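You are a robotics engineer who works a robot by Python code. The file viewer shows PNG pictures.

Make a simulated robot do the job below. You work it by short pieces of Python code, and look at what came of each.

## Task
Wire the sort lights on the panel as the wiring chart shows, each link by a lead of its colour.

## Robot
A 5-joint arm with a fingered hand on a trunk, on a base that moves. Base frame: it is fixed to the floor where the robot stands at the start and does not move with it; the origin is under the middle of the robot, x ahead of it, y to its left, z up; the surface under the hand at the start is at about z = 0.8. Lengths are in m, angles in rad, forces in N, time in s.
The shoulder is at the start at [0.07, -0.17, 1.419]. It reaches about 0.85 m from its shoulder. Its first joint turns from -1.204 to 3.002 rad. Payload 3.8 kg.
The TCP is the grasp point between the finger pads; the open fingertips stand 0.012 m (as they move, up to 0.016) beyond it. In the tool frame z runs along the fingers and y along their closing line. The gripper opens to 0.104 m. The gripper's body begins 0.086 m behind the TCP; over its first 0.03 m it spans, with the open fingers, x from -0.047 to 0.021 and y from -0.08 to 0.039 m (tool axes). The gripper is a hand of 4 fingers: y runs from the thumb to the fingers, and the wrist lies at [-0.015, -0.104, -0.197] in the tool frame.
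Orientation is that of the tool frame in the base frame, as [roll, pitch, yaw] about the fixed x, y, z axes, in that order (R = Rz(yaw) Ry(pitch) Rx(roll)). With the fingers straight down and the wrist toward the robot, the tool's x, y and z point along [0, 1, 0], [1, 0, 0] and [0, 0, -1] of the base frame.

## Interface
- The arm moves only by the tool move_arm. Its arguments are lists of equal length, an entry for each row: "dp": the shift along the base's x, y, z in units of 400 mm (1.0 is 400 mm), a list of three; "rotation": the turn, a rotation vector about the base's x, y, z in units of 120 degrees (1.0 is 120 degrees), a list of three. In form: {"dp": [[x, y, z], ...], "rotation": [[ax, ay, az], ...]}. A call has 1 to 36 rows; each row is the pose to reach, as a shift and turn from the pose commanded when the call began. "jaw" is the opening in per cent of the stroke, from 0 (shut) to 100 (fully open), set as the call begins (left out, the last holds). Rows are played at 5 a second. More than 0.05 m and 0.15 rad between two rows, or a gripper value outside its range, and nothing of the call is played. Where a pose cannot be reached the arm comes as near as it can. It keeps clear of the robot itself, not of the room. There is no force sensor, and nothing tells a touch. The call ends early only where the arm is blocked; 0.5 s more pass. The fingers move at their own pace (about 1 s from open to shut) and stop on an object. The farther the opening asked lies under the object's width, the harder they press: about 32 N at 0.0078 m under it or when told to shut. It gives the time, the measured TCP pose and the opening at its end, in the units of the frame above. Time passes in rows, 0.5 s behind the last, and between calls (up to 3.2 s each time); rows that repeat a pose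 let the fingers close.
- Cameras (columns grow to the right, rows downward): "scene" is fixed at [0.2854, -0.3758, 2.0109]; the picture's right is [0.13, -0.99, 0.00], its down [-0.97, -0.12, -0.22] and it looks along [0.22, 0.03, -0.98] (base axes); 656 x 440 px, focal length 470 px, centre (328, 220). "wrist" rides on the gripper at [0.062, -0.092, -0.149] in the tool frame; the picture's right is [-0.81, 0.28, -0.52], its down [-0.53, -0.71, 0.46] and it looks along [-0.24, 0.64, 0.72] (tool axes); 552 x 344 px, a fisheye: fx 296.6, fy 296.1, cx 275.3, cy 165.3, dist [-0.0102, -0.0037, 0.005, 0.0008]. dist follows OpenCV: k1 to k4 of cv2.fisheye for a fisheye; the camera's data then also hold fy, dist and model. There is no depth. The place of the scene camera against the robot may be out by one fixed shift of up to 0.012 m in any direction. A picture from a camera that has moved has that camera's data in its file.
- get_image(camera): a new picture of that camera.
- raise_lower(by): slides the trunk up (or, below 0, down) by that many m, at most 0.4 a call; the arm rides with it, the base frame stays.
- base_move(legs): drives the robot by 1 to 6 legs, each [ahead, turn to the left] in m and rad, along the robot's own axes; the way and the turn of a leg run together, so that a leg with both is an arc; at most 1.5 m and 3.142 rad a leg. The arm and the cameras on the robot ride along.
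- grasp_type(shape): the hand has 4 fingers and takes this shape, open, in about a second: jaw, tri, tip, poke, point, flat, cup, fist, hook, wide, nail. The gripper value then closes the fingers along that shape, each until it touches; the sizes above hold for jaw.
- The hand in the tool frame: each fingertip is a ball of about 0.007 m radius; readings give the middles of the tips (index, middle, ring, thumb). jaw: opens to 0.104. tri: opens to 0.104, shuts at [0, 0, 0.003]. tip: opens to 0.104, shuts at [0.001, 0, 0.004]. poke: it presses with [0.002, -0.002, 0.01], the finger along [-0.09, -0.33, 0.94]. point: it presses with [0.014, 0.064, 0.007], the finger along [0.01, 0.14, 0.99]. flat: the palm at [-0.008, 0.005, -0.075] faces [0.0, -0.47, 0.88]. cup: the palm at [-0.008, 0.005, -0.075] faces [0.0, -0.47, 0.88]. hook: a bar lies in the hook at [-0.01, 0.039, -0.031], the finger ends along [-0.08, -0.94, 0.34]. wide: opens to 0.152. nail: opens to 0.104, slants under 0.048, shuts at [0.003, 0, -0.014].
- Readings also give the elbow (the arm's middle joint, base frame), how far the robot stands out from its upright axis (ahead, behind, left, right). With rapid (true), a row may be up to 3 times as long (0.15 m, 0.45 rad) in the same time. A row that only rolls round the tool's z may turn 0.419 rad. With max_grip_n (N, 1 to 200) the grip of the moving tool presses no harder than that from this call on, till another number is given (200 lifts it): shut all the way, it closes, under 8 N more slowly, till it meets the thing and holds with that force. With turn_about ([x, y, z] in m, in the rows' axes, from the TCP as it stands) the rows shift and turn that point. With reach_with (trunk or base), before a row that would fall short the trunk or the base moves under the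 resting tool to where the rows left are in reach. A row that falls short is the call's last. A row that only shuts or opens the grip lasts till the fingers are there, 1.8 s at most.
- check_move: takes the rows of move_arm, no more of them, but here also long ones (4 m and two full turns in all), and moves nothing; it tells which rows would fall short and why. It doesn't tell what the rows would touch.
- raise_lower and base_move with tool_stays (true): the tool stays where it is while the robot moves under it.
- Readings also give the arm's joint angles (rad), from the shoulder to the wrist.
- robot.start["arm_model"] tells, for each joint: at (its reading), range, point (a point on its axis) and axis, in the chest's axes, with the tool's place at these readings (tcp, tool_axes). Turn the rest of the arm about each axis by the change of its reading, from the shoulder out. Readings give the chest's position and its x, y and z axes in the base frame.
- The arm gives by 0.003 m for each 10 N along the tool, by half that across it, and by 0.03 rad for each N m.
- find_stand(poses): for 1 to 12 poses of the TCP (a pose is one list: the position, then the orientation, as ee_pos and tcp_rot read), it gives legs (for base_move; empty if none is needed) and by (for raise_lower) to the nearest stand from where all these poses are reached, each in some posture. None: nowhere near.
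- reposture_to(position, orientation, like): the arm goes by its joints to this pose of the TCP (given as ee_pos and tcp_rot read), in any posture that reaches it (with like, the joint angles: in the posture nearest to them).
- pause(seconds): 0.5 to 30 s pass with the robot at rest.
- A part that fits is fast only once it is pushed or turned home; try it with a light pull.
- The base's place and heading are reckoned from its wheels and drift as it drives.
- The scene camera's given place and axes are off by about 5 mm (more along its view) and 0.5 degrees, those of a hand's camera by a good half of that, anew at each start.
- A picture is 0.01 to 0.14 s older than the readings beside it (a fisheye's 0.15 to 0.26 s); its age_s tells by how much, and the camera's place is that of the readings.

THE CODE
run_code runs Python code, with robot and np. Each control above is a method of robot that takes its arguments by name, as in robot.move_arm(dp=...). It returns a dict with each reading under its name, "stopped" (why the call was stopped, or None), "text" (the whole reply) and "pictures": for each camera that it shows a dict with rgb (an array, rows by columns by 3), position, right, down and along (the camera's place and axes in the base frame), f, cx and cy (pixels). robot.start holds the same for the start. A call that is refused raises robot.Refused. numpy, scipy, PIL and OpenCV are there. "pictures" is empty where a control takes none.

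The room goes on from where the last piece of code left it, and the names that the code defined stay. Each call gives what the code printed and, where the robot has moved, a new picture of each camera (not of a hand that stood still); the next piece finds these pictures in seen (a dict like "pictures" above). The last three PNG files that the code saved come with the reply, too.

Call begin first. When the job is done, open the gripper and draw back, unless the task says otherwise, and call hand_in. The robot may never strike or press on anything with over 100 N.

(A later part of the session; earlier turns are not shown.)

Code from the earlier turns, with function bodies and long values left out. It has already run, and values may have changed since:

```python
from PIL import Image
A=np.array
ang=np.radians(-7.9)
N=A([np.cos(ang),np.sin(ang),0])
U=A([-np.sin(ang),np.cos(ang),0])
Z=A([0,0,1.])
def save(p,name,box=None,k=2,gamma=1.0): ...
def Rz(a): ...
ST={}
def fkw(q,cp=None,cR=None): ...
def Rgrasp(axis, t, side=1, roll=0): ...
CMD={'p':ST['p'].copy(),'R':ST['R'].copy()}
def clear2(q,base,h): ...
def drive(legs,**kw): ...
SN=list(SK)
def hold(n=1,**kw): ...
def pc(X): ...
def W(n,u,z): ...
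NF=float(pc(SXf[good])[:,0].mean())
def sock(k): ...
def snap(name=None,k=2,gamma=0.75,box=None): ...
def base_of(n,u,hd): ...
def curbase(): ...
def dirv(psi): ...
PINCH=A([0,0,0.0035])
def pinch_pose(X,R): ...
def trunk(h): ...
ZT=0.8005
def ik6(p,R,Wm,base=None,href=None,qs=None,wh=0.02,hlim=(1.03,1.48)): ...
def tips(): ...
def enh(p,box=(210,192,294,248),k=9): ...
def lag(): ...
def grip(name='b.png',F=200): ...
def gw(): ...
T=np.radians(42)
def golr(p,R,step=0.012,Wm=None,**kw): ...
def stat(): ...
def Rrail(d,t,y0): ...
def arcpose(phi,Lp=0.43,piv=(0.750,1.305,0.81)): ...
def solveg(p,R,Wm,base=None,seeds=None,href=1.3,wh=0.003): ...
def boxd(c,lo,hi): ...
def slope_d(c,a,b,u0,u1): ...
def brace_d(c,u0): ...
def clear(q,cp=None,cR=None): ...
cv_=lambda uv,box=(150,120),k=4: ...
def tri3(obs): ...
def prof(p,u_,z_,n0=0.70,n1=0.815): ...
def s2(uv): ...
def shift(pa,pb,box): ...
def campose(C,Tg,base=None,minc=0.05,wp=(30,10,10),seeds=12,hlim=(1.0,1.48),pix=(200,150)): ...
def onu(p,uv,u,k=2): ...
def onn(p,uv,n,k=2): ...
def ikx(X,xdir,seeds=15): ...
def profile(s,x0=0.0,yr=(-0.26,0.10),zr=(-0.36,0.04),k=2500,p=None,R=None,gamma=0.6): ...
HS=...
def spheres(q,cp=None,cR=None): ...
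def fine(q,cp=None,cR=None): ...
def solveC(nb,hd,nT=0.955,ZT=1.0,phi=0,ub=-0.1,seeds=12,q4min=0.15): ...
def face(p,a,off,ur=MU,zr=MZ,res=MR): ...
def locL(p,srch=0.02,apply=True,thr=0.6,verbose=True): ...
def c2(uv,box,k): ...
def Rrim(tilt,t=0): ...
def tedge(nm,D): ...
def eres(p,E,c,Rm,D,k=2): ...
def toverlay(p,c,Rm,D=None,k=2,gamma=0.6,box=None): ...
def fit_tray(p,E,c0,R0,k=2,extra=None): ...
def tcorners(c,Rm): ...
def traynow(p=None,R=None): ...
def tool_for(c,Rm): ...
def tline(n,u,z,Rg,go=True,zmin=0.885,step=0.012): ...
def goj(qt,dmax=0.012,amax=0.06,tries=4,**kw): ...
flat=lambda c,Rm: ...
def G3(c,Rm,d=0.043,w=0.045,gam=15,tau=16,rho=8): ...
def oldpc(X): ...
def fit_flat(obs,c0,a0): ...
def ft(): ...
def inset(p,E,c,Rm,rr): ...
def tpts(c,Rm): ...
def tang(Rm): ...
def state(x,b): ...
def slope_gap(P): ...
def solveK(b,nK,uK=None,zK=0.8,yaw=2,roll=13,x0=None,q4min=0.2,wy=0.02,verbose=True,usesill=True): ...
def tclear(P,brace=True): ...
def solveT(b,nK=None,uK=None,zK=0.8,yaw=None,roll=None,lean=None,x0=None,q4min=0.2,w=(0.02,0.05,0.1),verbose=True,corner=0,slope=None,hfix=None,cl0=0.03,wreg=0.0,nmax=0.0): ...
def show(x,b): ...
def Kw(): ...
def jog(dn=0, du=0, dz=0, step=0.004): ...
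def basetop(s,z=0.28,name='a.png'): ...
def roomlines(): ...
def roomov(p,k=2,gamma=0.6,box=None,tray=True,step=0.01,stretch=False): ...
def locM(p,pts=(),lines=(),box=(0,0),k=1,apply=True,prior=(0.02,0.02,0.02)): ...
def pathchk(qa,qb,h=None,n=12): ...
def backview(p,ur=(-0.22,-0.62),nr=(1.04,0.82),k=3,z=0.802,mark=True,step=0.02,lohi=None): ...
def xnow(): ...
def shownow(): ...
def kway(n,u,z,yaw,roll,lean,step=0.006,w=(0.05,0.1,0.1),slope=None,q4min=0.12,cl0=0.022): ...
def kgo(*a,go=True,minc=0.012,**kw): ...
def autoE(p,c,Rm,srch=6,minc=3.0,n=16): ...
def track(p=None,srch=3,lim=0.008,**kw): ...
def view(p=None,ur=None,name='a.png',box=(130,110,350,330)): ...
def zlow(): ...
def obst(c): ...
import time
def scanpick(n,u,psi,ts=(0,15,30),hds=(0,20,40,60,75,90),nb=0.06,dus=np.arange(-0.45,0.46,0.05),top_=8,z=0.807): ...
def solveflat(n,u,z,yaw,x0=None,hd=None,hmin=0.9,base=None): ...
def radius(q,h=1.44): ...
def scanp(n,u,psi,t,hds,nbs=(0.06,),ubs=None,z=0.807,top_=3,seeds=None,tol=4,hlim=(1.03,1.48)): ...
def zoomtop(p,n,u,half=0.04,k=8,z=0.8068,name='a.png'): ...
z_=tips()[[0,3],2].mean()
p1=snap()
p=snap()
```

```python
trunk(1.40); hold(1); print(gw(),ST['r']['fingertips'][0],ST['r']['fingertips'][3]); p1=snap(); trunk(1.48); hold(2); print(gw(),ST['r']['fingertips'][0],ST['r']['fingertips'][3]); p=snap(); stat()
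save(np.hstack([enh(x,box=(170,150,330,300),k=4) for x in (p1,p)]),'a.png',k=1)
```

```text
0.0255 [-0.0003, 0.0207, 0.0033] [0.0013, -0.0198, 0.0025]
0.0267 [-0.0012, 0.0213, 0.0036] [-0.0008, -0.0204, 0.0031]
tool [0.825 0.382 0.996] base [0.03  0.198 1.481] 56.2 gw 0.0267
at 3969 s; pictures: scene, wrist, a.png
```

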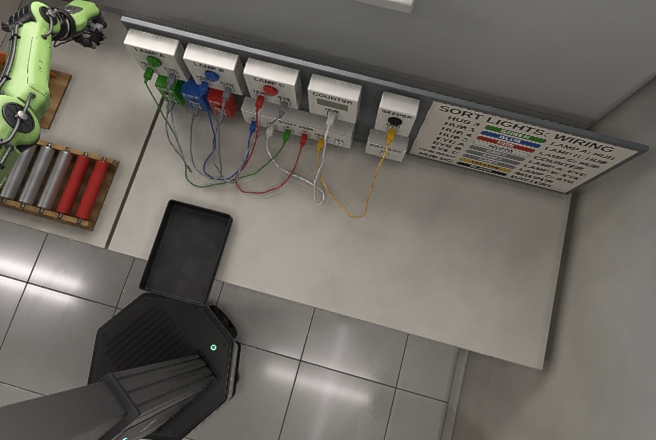

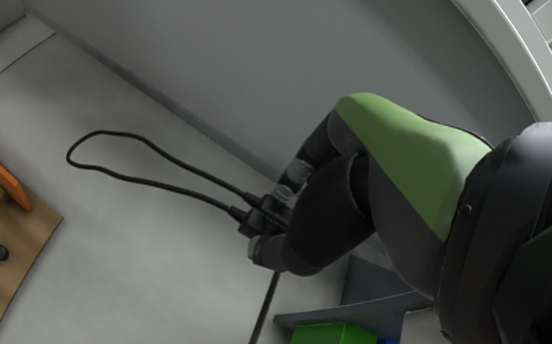

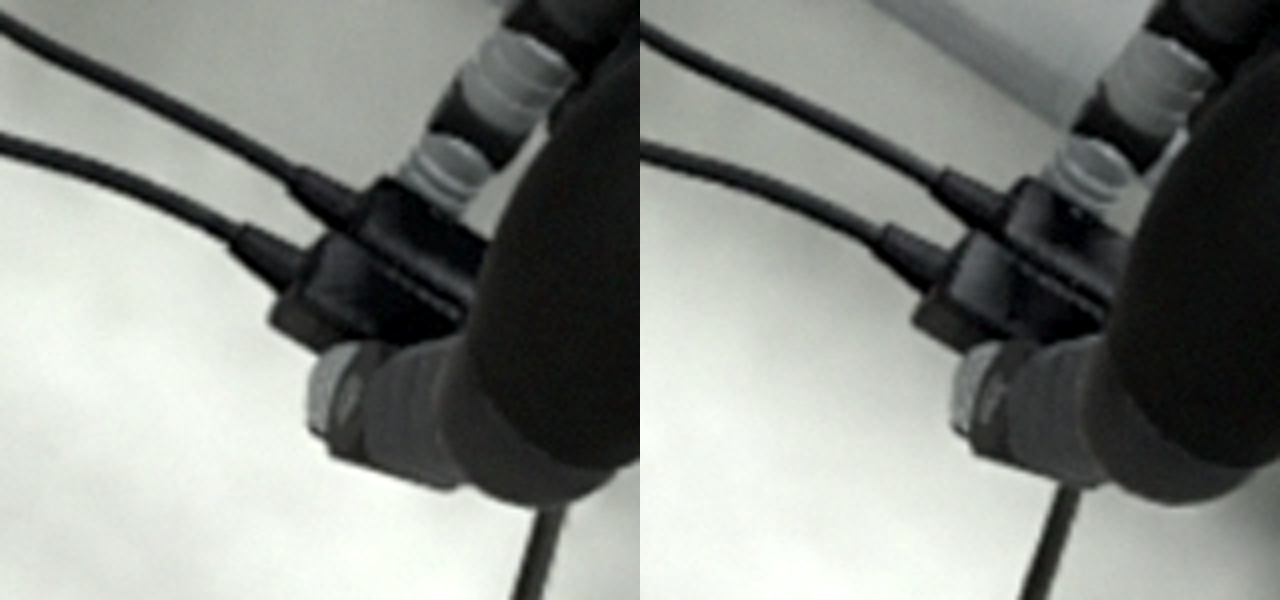

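```python
t0=time.time(); SD=[A([-0.1,0.92,1.2,-1.0,2.45])]
for k,u_ in (('HDC',-0.248),('BAT',-0.368)):
    print(k); scanp(NF-0.022,u_,0,42,hds=(20,30,40,50,60),ubs=u_+np.arange(0.0,0.6,0.08),z=0.857,seeds=SD,top_=5,tol=1.5)
for n_,u_,ps in ((0.58,-0.45,0),(0.58,-0.45,-20),(0.52,-0.30,0)):
    scanp(n_,u_,ps,42,hds=(0,15,30,45,60),nbs=(0.06,-0.05),ubs=u_+np.arange(0.0,0.7,0.1),seeds=SD,top_=5,tol=1.5)
print(time.time()-t0)
```

```text
HDC
psi 0 t 42 20
   0.37 0.06 0.232 20 1.264 [ 0.16  0.87  1.13 -0.93  2.19] [-0. -0. -0.] [[0.33, -0.12, 1.05], [0.61, -0.14, 1.0]]
   0.43 0.06 0.152 20 1.194 [ 0.16  0.87  1.5  -1.3   2.19] [0. 0. 0.] [[0.33, -0.2, 0.98], [0.61, -0.14, 1.0]]
   0.56 0.06 0.232 30 1.327 [-0.05  0.93  0.91 -0.72  2.47] [-0. -0. -0.] [[0.36, -0.11, 1.12], [0.61, -0.14, 1.0]]
   0.58 0.06 0.072 30 1.232 [-0.06  0.93  1.59 -1.39  2.48] [0. 0. 0.] [[0.36, -0.27, 1.03], [0.61, -0.14, 1.0]]
   0.64 0.06 0.152 30 1.292 [-0.12  0.94  1.29 -1.05  2.53] [-0. -0. -0.] [[0.35, -0.2, 1.09], [0.61, -0.14, 1.0]]
BAT
psi 0 t 42 20
   0.37 0.06 0.112 20 1.264 [ 0.16  0.87  1.13 -0.93  2.19] [-0. -0. -0.] [[0.33, -0.24, 1.05], [0.61, -0.26, 1.0]]
   0.43 0.06 0.032 20 1.194 [ 0.16  0.87  1.5  -1.3   2.19] [0. 0. 0.] [[0.33, -0.32, 0.98], [0.61, -0.26, 1.0]]
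   0.56 0.06 0.112 30 1.327 [-0.05  0.93  0.91 -0.72  2.47] [-0. -0. -0.] [[0.36, -0.23, 1.12], [0.61, -0.26, 1.0]]
   0.58 0.06 -0.048 30 1.232 [-0.06  0.93  1.59 -1.39  2.48] [0. 0. 0.] [[0.36, -0.39, 1.03], [0.61, -0.26, 1.0]]
   0.64 0.06 0.032 30 1.292 [-0.12  0.94  1.29 -1.05  2.53] [-0. -0. -0.] [[0.35, -0.32, 1.09], [0.61, -0.26, 1.0]]
psi 0 t 42 14
   0.39 0.06 0.15 0 1.267 [ 0.07  0.76  1.19 -0.68  2.01] [-0. -0. -0.] [[0.18, -0.25, 1.02], [0.43, -0.35, 0.95]]
   0.4 0.06 0.05 0 1.174 [-0.04  0.81  1.77 -1.18  2.1 ] [0. 0. 0.] [[0.15, -0.37, 0.94], [0.43, -0.35, 0.95]]
   0.41 -0.05 0.05 15 1.226 [-0.    0.88  1.32 -0.95  2.27] [0. 0. 0.] [[0.16, -0.34, 1.01], [0.43, -0.35, 0.95]]
   0.46 -0.05 0.15 0 1.198 [ 0.51  0.66  0.92 -0.75  1.71] [0. 0. 0.] [[0.18, -0.23, 0.98], [0.43, -0.35, 0.95]]
   0.5 -0.05 -0.05 15 1.138 [ 0.04  0.87  1.76 -1.41  2.23] [0. 0. 0.] [[0.17, -0.44, 0.92], [0.43, -0.35, 0.95]]
psi -20 t 42 14
   0.43 -0.05 0.15 15 1.181 [ 0.23  0.93  1.05 -1.1   2.3 ] [0. 0. 0.] [[0.2, -0.24, 0.99], [0.48, -0.3, 0.95]]
   0.47 0.06 0.15 0 1.13 [ 0.17  0.87  1.56 -1.37  2.19] [0. 0. 0.] [[0.2, -0.28, 0.92], [0.48, -0.3, 0.95]]
   0.64 -0.05 0.05 15 1.113 [ 0.19  0.93  1.51 -1.54  2.33] [0. 0. 0.] [[0.2, -0.34, 0.92], [0.48, -0.3, 0.95]]
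   0.77 -0.05 0.15 30 1.292 [ 0.07  0.94  0.49 -0.65  2.58] [-0. -0. -0.] [[0.27, -0.18, 1.09], [0.48, -0.3, 0.95]]
   0.94 0.06 0.15 15 1.269 [-0.24  0.96  1.25 -1.01  2.68] [-0. -0. -0.] [[0.23, -0.27, 1.07], [0.48, -0.3, 0.95]]
psi 0 t 42 8
   0.41 0.06 0.3 0 1.258 [-0.21  0.91  1.41 -0.71  2.27] [-0. -0. -0.] [[0.12, -0.14, 1.05], [0.37, -0.2, 0.95]]
   0.43 -0.05 0.3 0 1.25 [ 0.27  0.7   1.05 -0.68  1.86] [-0. -0. -0.] [[0.12, -0.09, 1.01], [0.37, -0.2, 0.95]]
   0.45 -0.05 0.3 15 1.292 [-0.08  0.91  0.93 -0.51  2.33] [-0. -0. -0.] [[0.14, -0.1, 1.08], [0.37, -0.2, 0.95]]
   0.5 0.06 0.2 0 1.184 [-0.32  0.99  1.92 -1.15  2.38] [0. 0. 0.] [[0.1, -0.25, 1.0], [0.37, -0.2, 0.95]]
   0.56 -0.05 0.1 15 1.168 [-0.23  0.97  1.9  -1.4   2.47] [0. 0. 0.] [[0.12, -0.32, 0.97], [0.37, -0.2, 0.95]]
16.226483821868896
at 3969 s; pictures: none, as the robot has not moved
```

```python
bE=base_of(0.04,-0.5,np.radians(88)); RgE=Rgrasp(dirv(np.radians(172)),0); pE,_=pinch_pose(W(0.60,-0.45,0.808),RgE)
hE,qE,B,ep,er=ik6(pE,RgE,np.eye(3),base=bE,href=1.38,qs=A([-0.9,0.9,1.1,0.5,0.9]),wh=0.003); print(hE,qE,ep,er)
cpE=A([bE[0],bE[1],1.48]); h_,qC,B,ep,er=ik6(W(0.51,-0.43,1.05),RgE,np.eye(3)*0.3,base=bE,href=1.48,qs=qE,wh=5,hlim=(1.47,1.485)); print(h_,qC,ep,er)
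def qinfo(q,b=None,h=None):
    b=curbase() if b is None else b; h=ST['cp'][2] if h is None else h; a,B,pts=fkw(q,A([b[0],b[1],h]),Rz(b[2])); M=np.stack([N,U,Z])
    print(np.round(q,2),'tcp',np.round(pc(a)[0],2),'x',np.round(M@B[:,0],2),'z',np.round(M@B[:,2],2),'el/wr',np.round(pc(pts[2:4]),2).tolist(),'clr',np.round(clear2(q,b,h),2))
for s in np.linspace(0,1,7): qinfo(ST['q']+(qC-ST['q'])*s)
print()
for s in np.linspace(0,1,4): qinfo(qC+(qE-qC)*s,bE,1.48)
```

```text
1.4204995347172915 [-0.8724  0.8484  0.9741  0.5132  0.9307] 1.731977235209504e-10 [-0.  0.  0.]
1.4849999999999999 [-1.1019  1.1316  1.0086  1.4111  1.2928] 0.00013693425079335233 [13.8443 41.6561 22.4045]
[ 0.79  0.54  0.42 -0.74  0.65] tcp [0.83 0.38 1.  ] x [-0.03  1.   -0.  ] z [-0. -0. -1.] el/wr [[0.48, 0.25, 1.3], [0.72, 0.36, 1.2]] clr [0.18 0.09 1.05 0.18]
[ 0.47  0.64  0.52 -0.38  0.76] tcp [0.84 0.28 0.95] x [-0.1   0.99 -0.01] z [ 0.22  0.01 -0.98] el/wr [[0.46, 0.17, 1.25], [0.7, 0.25, 1.12]] clr [0.12 0.02 0.97 0.19]
[ 0.16  0.74  0.62 -0.03  0.86] tcp [0.83 0.2  0.93] x [-0.28  0.96 -0.02] z [ 0.36  0.08 -0.93] el/wr [[0.44, 0.09, 1.24], [0.67, 0.14, 1.08]] clr [0.1  0.   0.89 0.19]
[-0.16  0.84  0.71  0.33  0.97] tcp [0.78 0.14 0.94] x [-0.52  0.85 -0.01] z [ 0.37  0.22 -0.9 ] el/wr [[0.41, 0.02, 1.25], [0.63, 0.03, 1.07]] clr [0.1  0.   0.82 0.21]
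[-0.47  0.93  0.81  0.69  1.08] tcp [0.7  0.1  0.95] x [-0.76  0.65  0.1 ] z [ 0.19  0.36 -0.91] el/wr [[0.4, -0.04, 1.29], [0.6, -0.05, 1.09]] clr [0.11 0.04 0.76 0.15]
[-0.79  1.03  0.91  1.05  1.19] tcp [0.58 0.06 0.98] x [-0.86  0.38  0.33] z [-0.15  0.43 -0.89] el/wr [[0.39, -0.09, 1.34], [0.58, -0.12, 1.12]] clr [0.15 0.12 0.69 0.12]
[-1.1   1.13  1.01  1.41  1.29] tcp [0.47 0.01 1.05] x [-0.75  0.13  0.65] z [-0.57  0.39 -0.72] el/wr [[0.4, -0.11, 1.39], [0.55, -0.17, 1.16]] clr [0.22 0.18 0.64 0.19]

[-1.1   1.13  1.01  1.41  1.29] tcp [ 0.51 -0.43  1.04] x [-0.7  -0.28  0.65] z [-0.69  0.04 -0.72] el/wr [[0.51, -0.56, 1.39], [0.68, -0.53, 1.15]] clr [0.22 0.06 0.24 0.4 ]
[-1.03  1.04  1.    1.11  1.17] tcp [ 0.54 -0.42  0.98] x [-0.88 -0.16  0.44] z [-0.46  0.12 -0.88] el/wr [[0.5, -0.58, 1.37], [0.65, -0.55, 1.13]] clr [0.16 0.07 0.22 0.35]
[-0.95  0.94  0.99  0.81  1.05] tcp [ 0.57 -0.43  0.92] x [-0.98 -0.    0.21] z [-0.21  0.1  -0.97] el/wr [[0.48, -0.59, 1.34], [0.63, -0.55, 1.1]] clr [0.1  0.1  0.21 0.34]
[-0.87  0.85  0.97  0.51  0.93] tcp [ 0.6  -0.45  0.87] x [-0.99  0.14  0.  ] z [-0. -0. -1.] el/wr [[0.46, -0.6, 1.31], [0.6, -0.56, 1.07]] clr [0.06 0.13 0.2  0.36]
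at 3969 s; pictures: none, as the robot has not moved
```

```python
def qat(n,u,z,psi,qs,b=None,h=None,w=(0.3,0.3,0.15)):
    b_=curbase() if b is None else b; h=ST['cp'][2] if h is None else h
    return ik6(W(n,u,z),Rgrasp(dirv(np.radians(psi)),0),np.diag(w),base=b_,href=h,qs=qs,wh=5,hlim=(h-0.002,h+0.002))[1]
QS=[ST['q'].copy()]
for wp in [(0.70,0.38,1.02,100),(0.55,0.32,1.04,110),(0.47,0.18,1.03,120),(0.45,0.06,1.02,125)]: QS.append(qat(*wp,QS[-1]))
for a_,b_ in zip(QS[:-1],QS[1:]):
    for s in (0.5,1): qinfo(a_+(b_-a_)*s)
print()
for s in np.linspace(0,1,5): qinfo(QS[-1]+(qE-QS[-1])*s,bE,1.48)
```

```text
[ 0.51  0.54  0.94 -1.    0.76] tcp [0.79 0.38 1.  ] x [-0.05  1.   -0.03] z [ 0.03 -0.02 -1.  ] el/wr [[0.45, 0.2, 1.24], [0.68, 0.37, 1.2]] clr [0.19 0.09 1.   0.17]
[ 0.23  0.54  1.45 -1.26  0.87] tcp [0.7  0.38 1.02] x [-0.09  1.   -0.03] z [ 0.04 -0.03 -1.  ] el/wr [[0.41, 0.14, 1.2], [0.59, 0.36, 1.21]] clr [0.2  0.1  0.94 0.15]
[-0.02  0.58  1.78 -1.33  0.94] tcp [0.63 0.35 1.02] x [-0.17  0.99 -0.04] z [ 0.06 -0.03 -1.  ] el/wr [[0.38, 0.08, 1.2], [0.52, 0.32, 1.22]] clr [0.21 0.12 0.88 0.15]
[-0.27  0.62  2.11 -1.4   1.02] tcp [0.55 0.32 1.04] x [-0.26  0.96 -0.03] z [ 0.06 -0.02 -1.  ] el/wr [[0.35, 0.01, 1.21], [0.44, 0.28, 1.23]] clr [0.22 0.19 0.81 0.16]
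[-0.65  0.95  2.22 -1.26  1.39] tcp [0.53 0.23 1.03] x [-0.27  0.96 -0.08] z [ 0.08 -0.07 -0.99] el/wr [[0.38, -0.07, 1.31], [0.42, 0.2, 1.23]] clr [0.22 0.19 0.73 0.18]
[-1.03  1.28  2.33 -1.12  1.76] tcp [0.47 0.18 1.03] x [-0.37  0.93 -0.07] z [-0.07 -0.1  -0.99] el/wr [[0.44, -0.08, 1.4], [0.39, 0.15, 1.24]] clr [0.21 0.25 0.72 0.18]
[-1.06  1.19  2.32 -1.31  1.83] tcp [0.47 0.12 1.02] x [-0.15  0.97 -0.19] z [-0.06 -0.2  -0.98] el/wr [[0.42, -0.09, 1.39], [0.38, 0.13, 1.23]] clr [0.2  0.25 0.71 0.17]
[-1.1   1.09  2.31 -1.5   1.89] tcp [0.45 0.06 1.02] x [ 0.07  0.95 -0.32] z [-0.08 -0.31 -0.95] el/wr [[0.39, -0.11, 1.38], [0.36, 0.12, 1.22]] clr [0.2  0.27 0.69 0.17]

[-1.1   1.09  2.31 -1.5   1.89] tcp [ 0.47 -0.4   1.02] x [-0.44  0.84 -0.32] z [ 0.1  -0.31 -0.95] el/wr [[0.51, -0.57, 1.38], [0.36, -0.39, 1.21]] clr [0.2  0.25 0.23 0.37]
[-1.04  1.03  1.98 -1.    1.65] tcp [ 0.51 -0.38  0.94] x [-0.64  0.73 -0.23] z [ 0.03 -0.28 -0.96] el/wr [[0.5, -0.58, 1.37], [0.43, -0.4, 1.15]] clr [0.12 0.21 0.22 0.32]
[-0.99  0.97  1.64 -0.5   1.41] tcp [ 0.55 -0.39  0.9 ] x [-0.81  0.57 -0.13] z [ 0.   -0.23 -0.97] el/wr [[0.49, -0.59, 1.35], [0.5, -0.44, 1.11]] clr [0.07 0.17 0.21 0.31]
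[-0.93  0.91  1.31  0.01  1.17] tcp [ 0.58 -0.41  0.87] x [-0.93  0.36 -0.04] z [-0.01 -0.13 -0.99] el/wr [[0.47, -0.59, 1.33], [0.56, -0.49, 1.08]] clr [0.05 0.14 0.21 0.33]
[-0.87  0.85  0.97  0.51  0.93] tcp [ 0.6  -0.45  0.87] x [-0.99  0.14  0.  ] z [-0. -0. -1.] el/wr [[0.46, -0.6, 1.31], [0.6, -0.56, 1.07]] clr [0.06 0.13 0.2  0.36]
at 3969 s; pictures: none, as the robot has not moved
```

```python
qK=qat(0.55,0.17,1.02,115,QS[2]); qinfo(qK)
for q_ in (QS[1],QS[2],qK):
    ok=goj(q_,dmax=0.012,amax=0.05); print(ok,gw())
    if not ok or gw()<0.015: break
else:
    drive([[0,float(np.radians(89)-(curbase()[2]-ang))]]); print(gw())
stat(); p=snap(); locL(p,apply=False)
```

```text
[-1.06  1.46  2.12 -0.98  2.03] tcp [0.55 0.17 1.02] x [-0.27  0.96 -0.07] z [-0.01 -0.07 -1.  ] el/wr [[0.48, -0.04, 1.44], [0.46, 0.14, 1.22]] clr [0.2  0.17 0.76 0.18]
True 0.0263
True 0.0263
True 0.0263
0.0245
tool [0.48  0.456 1.017] base [0.029 0.197 1.48 ] 89.0 gw 0.0245
locL too few 0
at 3988 s; pictures: scene, wrist
```

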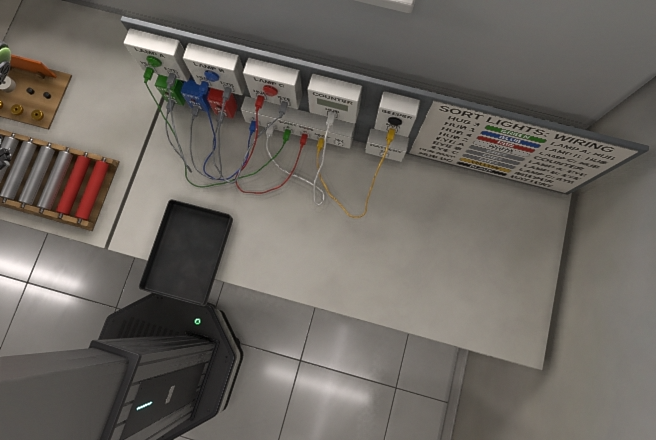

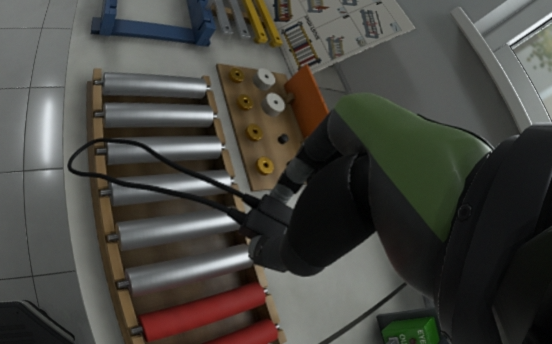

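```python
drive([[-0.35,0]]); print(gw()); drive([[-0.33,0]]); print(gw()); stat(); p=snap(); locL(p,apply=False); save(roomov(p,tray=False),'a.png',k=1)
```

```text
0.0245
0.0245
tool [ 0.469 -0.206  1.018] base [ 0.021 -0.468  1.481] 89.6 gw 0.0245
locL n 10 shift mm [-3.  13.7  0.1] yaw 0.94 rms 0.15 sig [0.8 0.8 0.6 2.5]
at 3997 s; pictures: scene, wrist, a.png
```

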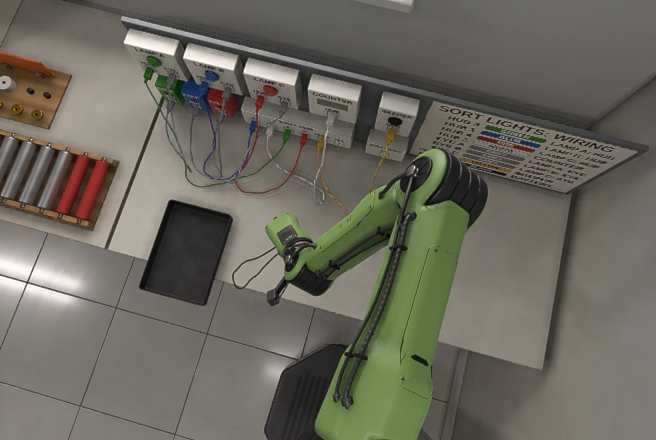

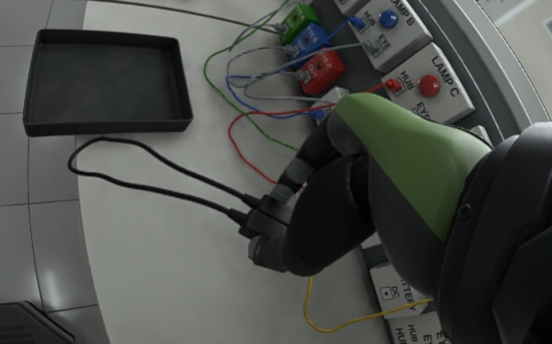

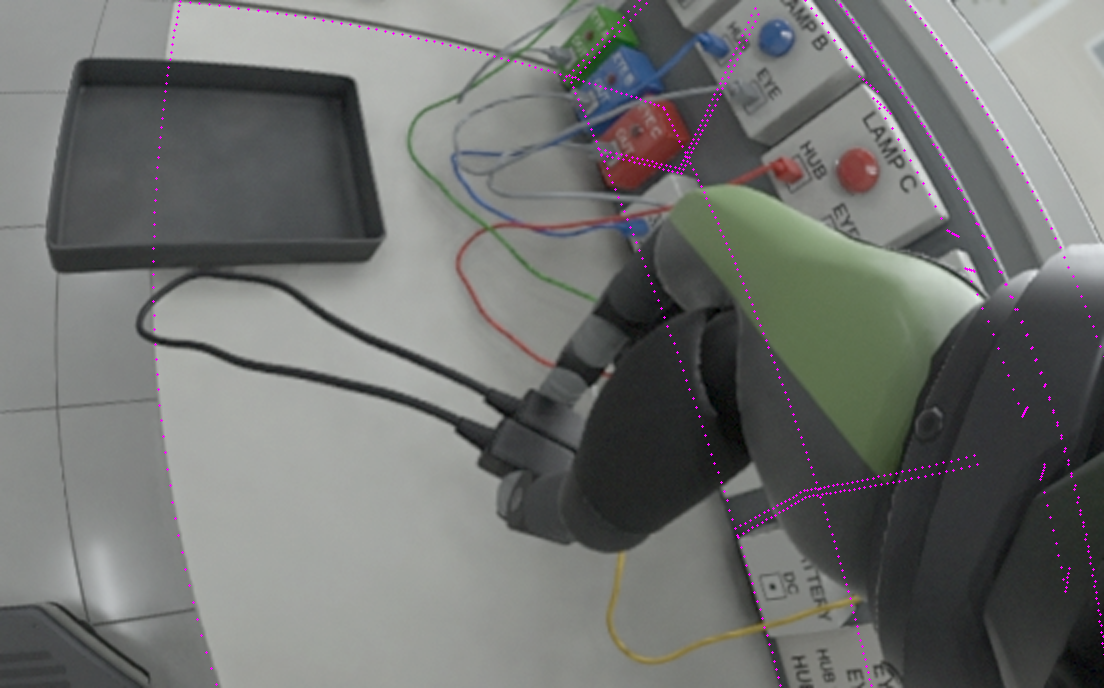

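```python
locL(p); stat()
for n_,u_,ps in ((0.58,-0.46,170),(0.57,-0.45,165),(0.56,-0.45,175)):
    RgE=Rgrasp(dirv(np.radians(ps)),0); pE,_=pinch_pose(W(n_,u_,0.808),RgE); hE,qE,B,ep,er=ik6(pE,RgE,np.eye(3),href=1.38,qs=A([-0.9,0.9,1.1,0.5,0.9]),wh=0.003); print(hE,qE,ep,er)
RgE=Rgrasp(dirv(np.radians(170)),0); pE,_=pinch_pose(W(0.575,-0.46,0.808),RgE); hE,qE,B,ep,er=ik6(pE,RgE,np.eye(3),href=1.38,qs=A([-0.9,0.9,1.1,0.5,0.9]),wh=0.003); print(hE,qE,ep,er)
qm=qat(0.50,-0.40,0.95,160,ST['q']); 
for a_,b_ in ((ST['q'],qm),(qm,qE)):
    for s in (0.33,0.66,1): qinfo(a_+(b_-a_)*s)
```

```text
locL n 10 shift mm [-3.  13.7  0.1] yaw 0.94 rms 0.15 sig [0.8 0.8 0.6 2.5]
tool [ 0.468 -0.215  1.018] base [ 0.015 -0.47   1.481] 88.7 gw 0.0245
1.430719652011787 [-0.8375  0.7842  0.7991  0.6433  0.9011] 2.2229953457288839e-10 [-0.  0.  0.]
1.452432163720763 [-0.7773  0.734   0.7916  0.5657  0.9142] 3.227307912259846e-10 [-0.  0.  0.]
1.4283163650657829 [-0.8867  0.7961  0.912   0.6053  0.8463] 2.0213409483983304e-10 [-0.  0.  0.]
1.4342187464774463 [-0.8357  0.7743  0.8073  0.6338  0.891 ] 2.377027991003788e-10 [-0.  0.  0.]
[-1.06  1.29  2.07 -1.04  1.92] tcp [ 0.49 -0.27  0.99] x [-0.67  0.73 -0.15] z [ 0.06 -0.14 -0.99] el/wr [[0.51, -0.48, 1.41], [0.41, -0.32, 1.2]] clr [0.18 0.24 0.32 0.24]
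[-1.08  1.16  2.02 -1.08  1.85] tcp [ 0.5  -0.33  0.97] x [-0.58  0.78 -0.23] z [ 0.07 -0.24 -0.97] el/wr [[0.49, -0.52, 1.39], [0.41, -0.35, 1.17]] clr [0.15 0.23 0.28 0.28]
[-1.1   1.02  1.97 -1.13  1.78] tcp [ 0.5  -0.4   0.95] x [-0.49  0.81 -0.33] z [ 0.06 -0.35 -0.94] el/wr [[0.47, -0.56, 1.37], [0.41, -0.39, 1.15]] clr [0.13 0.23 0.24 0.35]
[-1.01  0.94  1.58 -0.55  1.49] tcp [ 0.54 -0.4   0.89] x [-0.72  0.66 -0.2 ] z [ 0.   -0.29 -0.96] el/wr [[0.46, -0.57, 1.35], [0.48, -0.43, 1.1]] clr [0.06 0.18 0.23 0.32]
[-0.93  0.86  1.2   0.03  1.19] tcp [ 0.57 -0.42  0.86] x [-0.89  0.44 -0.07] z [-0.01 -0.18 -0.98] el/wr [[0.44, -0.57, 1.32], [0.54, -0.49, 1.07]] clr [0.03 0.15 0.23 0.34]
[-0.84  0.77  0.81  0.63  0.89] tcp [ 0.58 -0.46  0.86] x [-0.98  0.17 -0.  ] z [ 0.  0. -1.] el/wr [[0.42, -0.57, 1.3], [0.57, -0.56, 1.06]] clr [0.04 0.15 0.23 0.36]
at 3997 s; pictures: none, as the robot has not moved
```

```python
ok=goj(qm,dmax=0.012,amax=0.05) and goj(qE,dmax=0.01,amax=0.05); print(ok,gw()); hold(1); stat(); p1=snap()
if ok:
    z_=tips()[[0,3],2].mean(); trunk(ST['cp'][2]-(z_-0.809)); hold(1); print(np.round(pc(tips())[[0,3]],4)); hold(4,jaw=45); trunk(min(1.485,ST['cp'][2]+0.05)); hold(1); p=snap()
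    a=backview(p,ur=(-0.28,-0.58),nr=(0.66,0.36),z=0.803,mark=False); Image.fromarray(a).save('a.png')
```

```text
True 0.0245
tool [ 0.575 -0.468  0.857] base [ 0.016 -0.474  1.481] 88.6 gw 0.0245
[[ 0.58   -0.4472  0.81  ]
 [ 0.5729 -0.4861  0.8116]]
at 4015 s; pictures: scene, wrist, a.png
```

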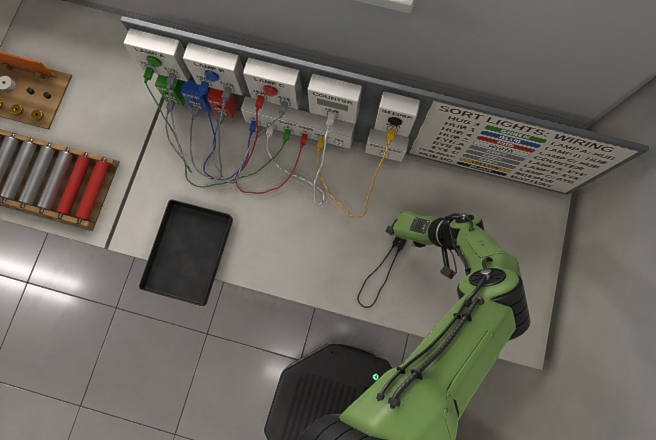

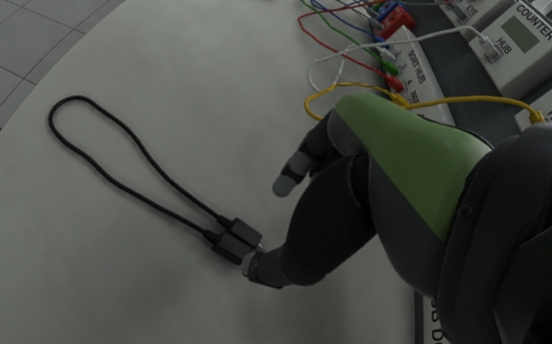

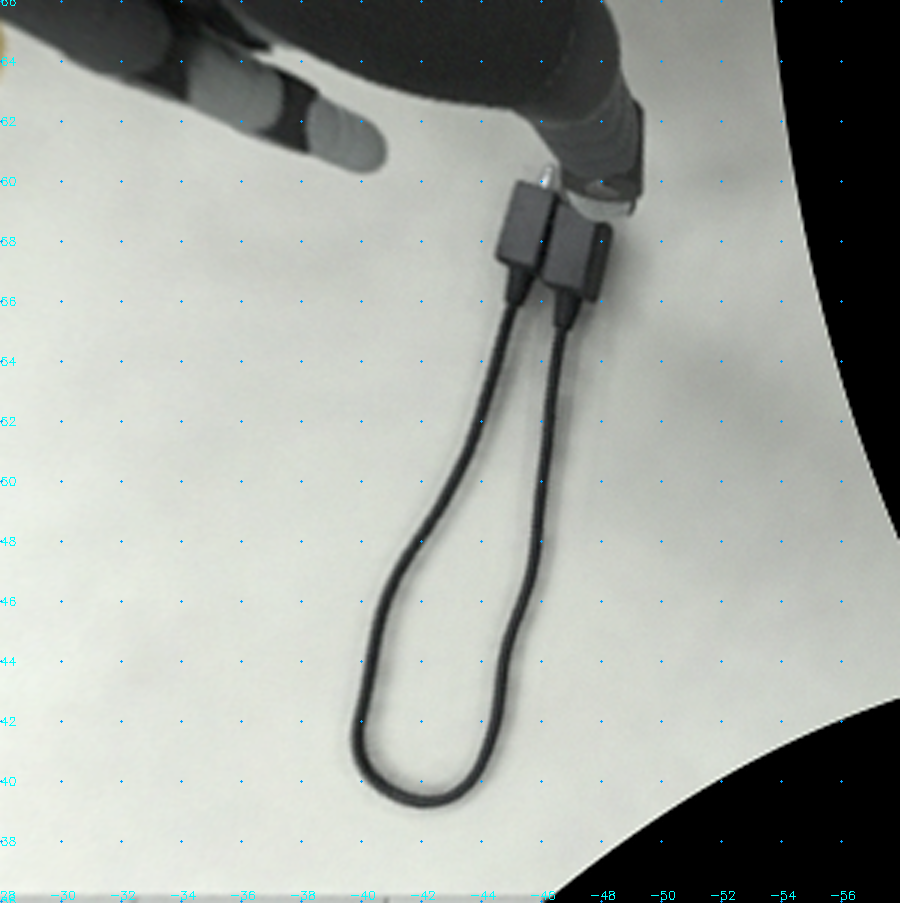

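```python
zoomtop(p,0.58,-0.46,z=0.814,half=0.04); print(np.round(pc(tips()),4))
```

```text
[[ 0.5826 -0.4384  0.8595]
 [ 0.5848 -0.4733  0.91  ]
 [ 0.6004 -0.4798  0.919 ]
 [ 0.5712 -0.4984  0.8607]]
at 4015 s; pictures: a.png
```

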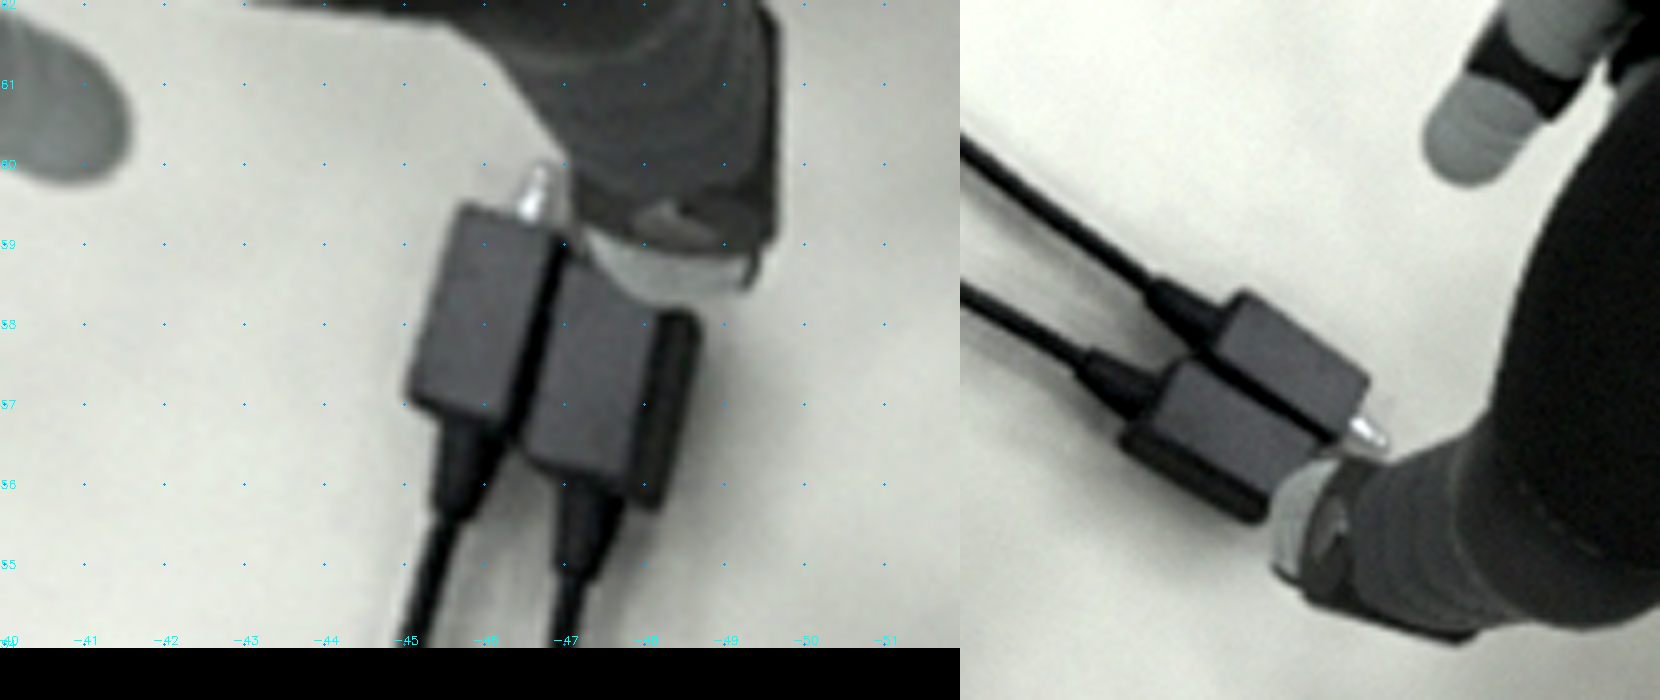

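```python
for k in SN: print(k,np.round(pc(sock(k))[0],4),end='; ')
print(); print(np.round(HS,3))
for k,up_ in (('BAT','HB'),('HDC','CNT'),('HDC','BEEP')):
    for t in (42,35,48):
        Rg=Rgrasp(N,np.radians(t)); pg,_=pinch_pose(sock(k)-0.016*N,Rg); C=pg+HS[:,:3]@Rg.T; P=A([sock(up_)-d*N for d in np.linspace(0,0.04,9)])
        d=np.linalg.norm(C[:,None]-P[None],axis=2)-HS[:,3:4]-0.008; i=np.unravel_index(d.argmin(),d.shape); print(k,up_,t,round(d.min(),3),np.round(pc(C[i[0]])[0],3),HS[i[0]])
Rg=Rgrasp(N,T); pg,_=pinch_pose(sock('BAT')-0.016*N,Rg); print(np.round(np.c_[pc(pg+HS[:,:3]@Rg.T),HS[:,3]],3))
```

```text
LAh [0.7786 0.2101 1.017 ]; LAe [0.7786 0.1543 1.017 ]; LBh [0.7786 0.0754 1.017 ]; LBe [0.7786 0.0192 1.017 ]; LCh [ 0.7786 -0.0599  1.017 ]; LCe [ 0.7786 -0.1156  1.017 ]; CNT [ 0.7786 -0.2273  1.017 ]; BEEP [ 0.7786 -0.3682  1.017 ]; EA [0.7786 0.2124 0.857 ]; EB [0.7786 0.1424 0.857 ]; EC [0.7786 0.0723 0.857 ]; H1 [ 0.7786 -0.018   0.857 ]; H2 [ 0.7786 -0.0639  0.857 ]; H3 [ 0.7786 -0.1099  0.857 ]; H4 [ 0.7786 -0.1559  0.857 ]; HB [ 0.7786 -0.2018  0.857 ]; HDC [ 0.7786 -0.2482  0.857 ]; BAT [ 0.7786 -0.3682  0.857 ]; 
[[ 0.    -0.01   0.003  0.008]
 [ 0.    -0.02  -0.018  0.01 ]
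 [ 0.    -0.03  -0.05   0.012]
 [ 0.005 -0.03  -0.08   0.018]
 [ 0.005 -0.03  -0.1    0.018]
 [ 0.007  0.018 -0.011  0.009]
 [ 0.01   0.028 -0.037  0.01 ]
 [ 0.01   0.03  -0.085  0.012]
 [-0.011  0.027 -0.008  0.009]
 [-0.011  0.042 -0.034  0.01 ]
 [-0.03   0.04  -0.036  0.01 ]
 [-0.035  0.028 -0.085  0.012]
 [-0.012  0.03  -0.087  0.012]
 [ 0.002  0.    -0.1    0.02 ]
 [-0.027  0.    -0.1    0.02 ]
 [ 0.    -0.035 -0.12   0.025]
 [-0.025 -0.035 -0.12   0.025]
 [-0.015 -0.066 -0.146  0.037]
 [-0.015 -0.082 -0.168  0.038]
 [-0.015 -0.104 -0.197  0.046]
 [ 0.068 -0.098 -0.155  0.021]
 [ 0.04  -0.088 -0.155  0.015]]
BAT HB 42 0.122 [ 0.651 -0.302  0.958] [-0.015 -0.066 -0.146  0.037]
BAT HB 35 0.123 [ 0.732 -0.338  0.901] [ 0.    -0.03  -0.05   0.012]
BAT HB 48 0.121 [ 0.641 -0.302  0.946] [-0.015 -0.066 -0.146  0.037]
HDC CNT 42 0.054 [ 0.707 -0.15   1.02 ] [ 0.068 -0.098 -0.155  0.021]
HDC CNT 35 0.044 [ 0.692 -0.213  0.958] [ 0.    -0.035 -0.12   0.025]
HDC CNT 48 0.062 [ 0.69  -0.15   1.014] [ 0.068 -0.098 -0.155  0.021]
HDC BEEP 42 0.109 [ 0.711 -0.278  0.929] [ 0.01   0.03  -0.085  0.012]
HDC BEEP 35 0.103 [ 0.72  -0.278  0.935] [ 0.01   0.03  -0.085  0.012]
HDC BEEP 48 0.114 [ 0.704 -0.278  0.924] [ 0.01   0.03  -0.085  0.012]
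[[ 0.762 -0.358  0.857  0.008]
 [ 0.748 -0.348  0.873  0.01 ]
 [ 0.727 -0.338  0.897  0.012]
 [ 0.71  -0.338  0.922  0.018]
 [ 0.697 -0.338  0.937  0.018]
 [ 0.758 -0.386  0.872  0.009]
 [ 0.743 -0.396  0.894  0.01 ]
 [ 0.711 -0.398  0.929  0.012]
 [ 0.747 -0.395  0.858  0.009]
 [ 0.729 -0.41   0.878  0.01 ]
 [ 0.714 -0.408  0.866  0.01 ]
 [ 0.677 -0.396  0.899  0.012]
 [ 0.693 -0.398  0.916  0.012]
 [ 0.695 -0.368  0.935  0.02 ]
 [ 0.673 -0.368  0.916  0.02 ]
 [ 0.68  -0.333  0.949  0.025]
 [ 0.661 -0.333  0.932  0.025]
 [ 0.651 -0.302  0.958  0.037]
 [ 0.637 -0.286  0.974  0.038]
 [ 0.617 -0.264  0.996  0.046]
 [ 0.707 -0.27   1.02   0.021]
 [ 0.686 -0.28   1.002  0.015]]
at 4015 s; pictures: none, as the robot has not moved
```

```python
hold(3,jaw=20); f_=A(ST['r']['fingertips'][0]); print(f_)
def tipto(n,u,z,R,i=0,step=0.004,Wm=None):
    f_=A(ST['r']['fingertips'][i]); return golr(W(n,u,z)-R@f_,R,step=step,Wm=np.eye(3)*0.5 if Wm is None else Wm)
R_=ST['R'].copy(); tipto(0.5775,-0.4745,ST['p'][2]-0.004,R_,step=0.008); trunk(ST['cp'][2]-(tips()[0,2]-0.826)); hold(1); p=snap(); print(np.round(pc(tips())[[0,3]],4),lag()); zoomtop(p,0.58,-0.47,z=0.814)
```

```text
[0.0005 0.018  0.0031]
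[[ 0.5775 -0.4789  0.8263]
 [ 0.5716 -0.5144  0.8256]] [ 0.  -4.4 -0. ]
at 4020 s; pictures: scene, wrist, a.png
```

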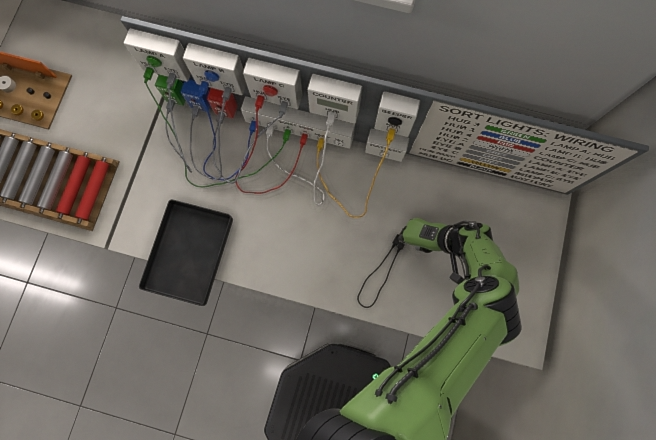

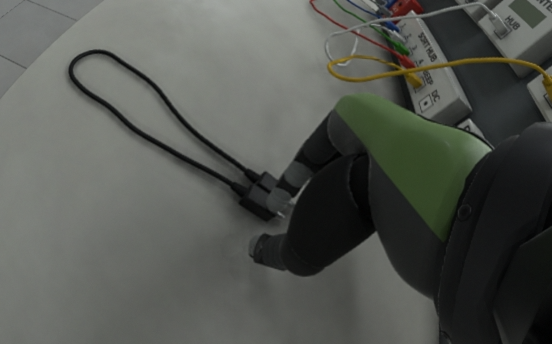

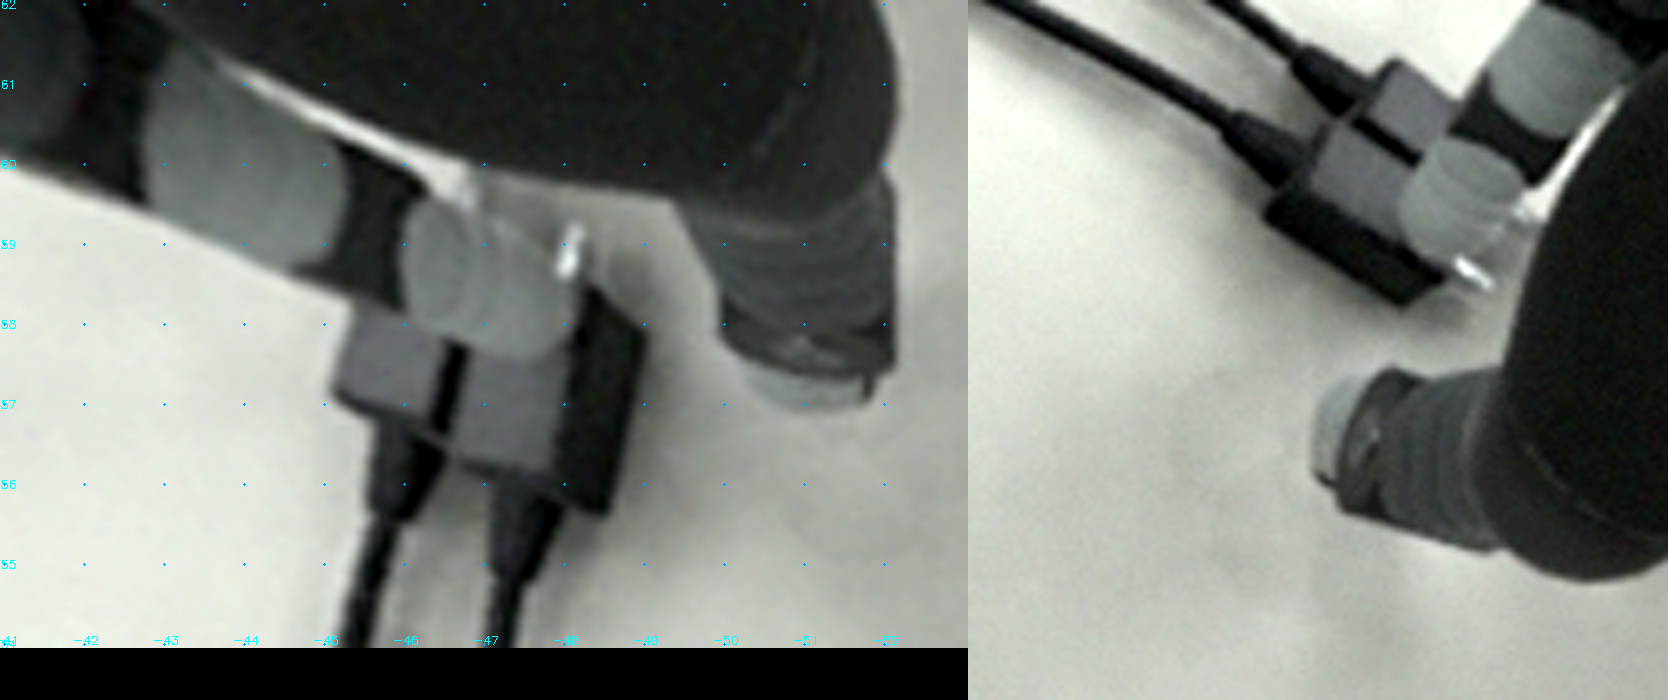

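```python
Wv=np.eye(3)*0.5
golr(CMD['p']+(-0.0065)*N+0.0055*U,R_,step=0.003,Wm=Wv); hold(1); print(np.round(pc(tips())[0],4))
golr(CMD['p']-(tips()[0,2]-0.8195)*Z,R_,step=0.002,Wm=Wv); hold(1); print(np.round(pc(tips())[0],4),lag(),ST['r']['fingertips'][0])
golr(CMD['p']-0.02*U+0.004*N,R_,step=0.002,Wm=Wv); hold(1); p=snap(); print(np.round(pc(tips())[0],4),lag()); zoomtop(p,0.58,-0.48,z=0.814)
```

```text
[ 0.57   -0.4732  0.8255]
[ 0.5712 -0.4743  0.8219] [-0.3 -3.6  2.6] [-0.0003, 0.0164, 0.0043]
[ 0.5769 -0.4953  0.8171] [ 1.  -4.4 -1.9]
at 4026 s; pictures: scene, wrist, a.png
```

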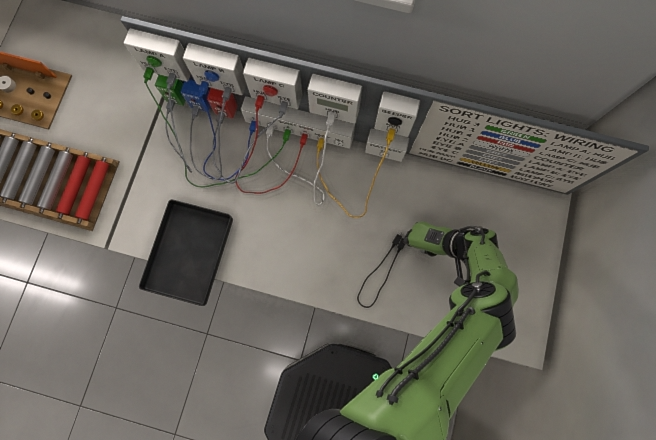

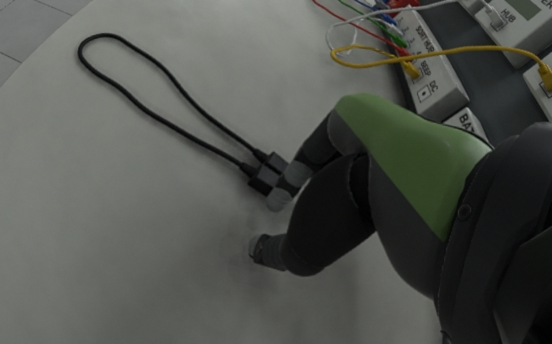

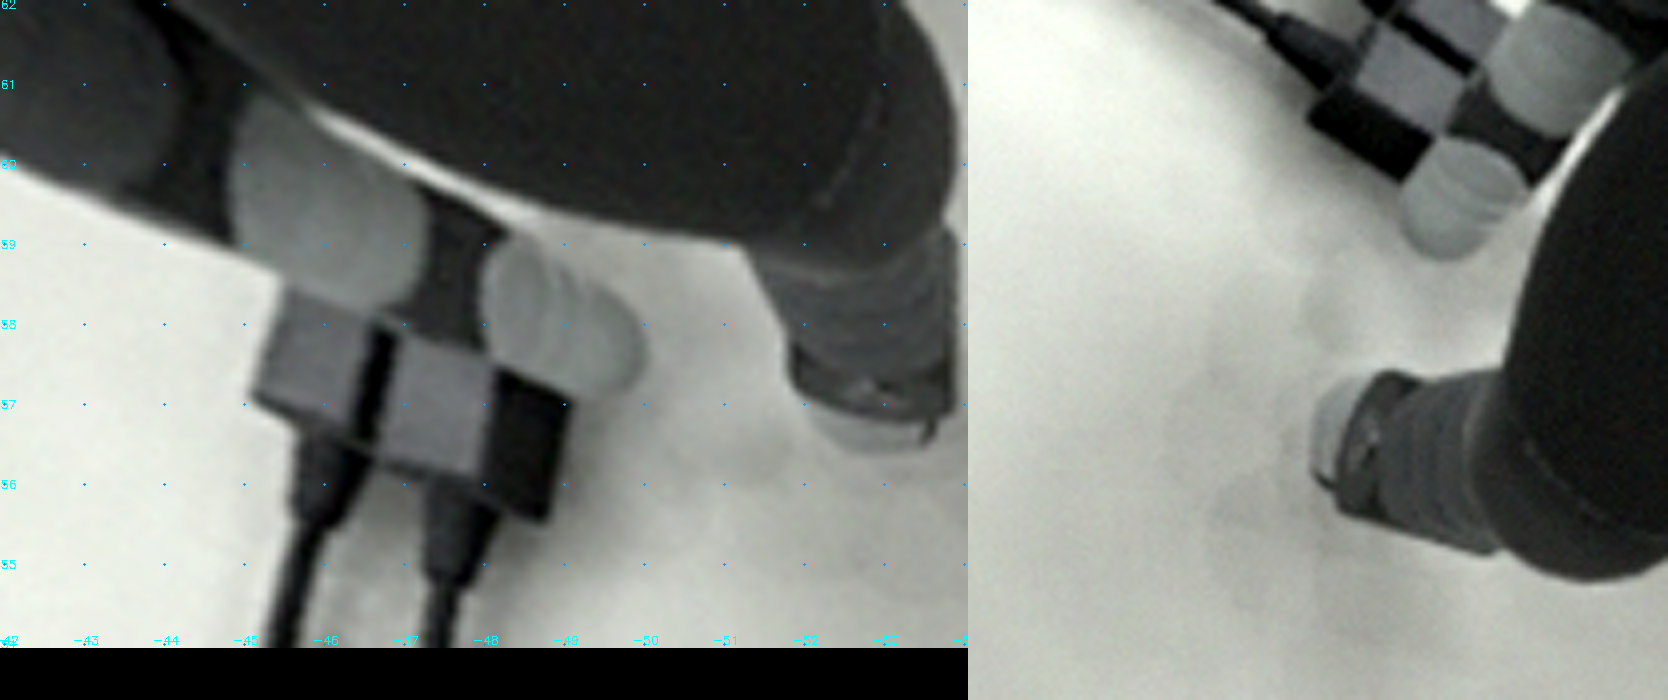

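```python
golr(CMD['p']+0.02*Z,R_,step=0.005,Wm=Wv); hold(2,jaw=12); 
def pinchto(n,u,z,R,step=0.004,fix=True):
    ok=golr(W(n,u,z)-R@PINCH-(A(ST['p']-CMD['p'])*A([1,1,0]) if fix else 0),R,step=step,Wm=Wv); hold(1); print('mid',np.round(pc(tips()[[0,3]].mean(0))[0],4),np.round(tips()[[0,3],2],4),lag(),gw()); return ok
pinchto(0.51,-0.463,0.835,R_,step=0.008); pinchto(0.51,-0.463,0.815,R_); p=snap(); zoomtop(p,0.53,-0.46,z=0.803,half=0.06,k=5)
```

```text
mid [ 0.5072 -0.4619  0.8354] [0.8343 0.8365] [-1.7 -1.9  0.1] 0.0123
mid [ 0.5108 -0.4638  0.8168] [0.816  0.8176] [ 0.3 -2.4  1.6] 0.0123
at 4034 s; pictures: scene, wrist, a.png
```

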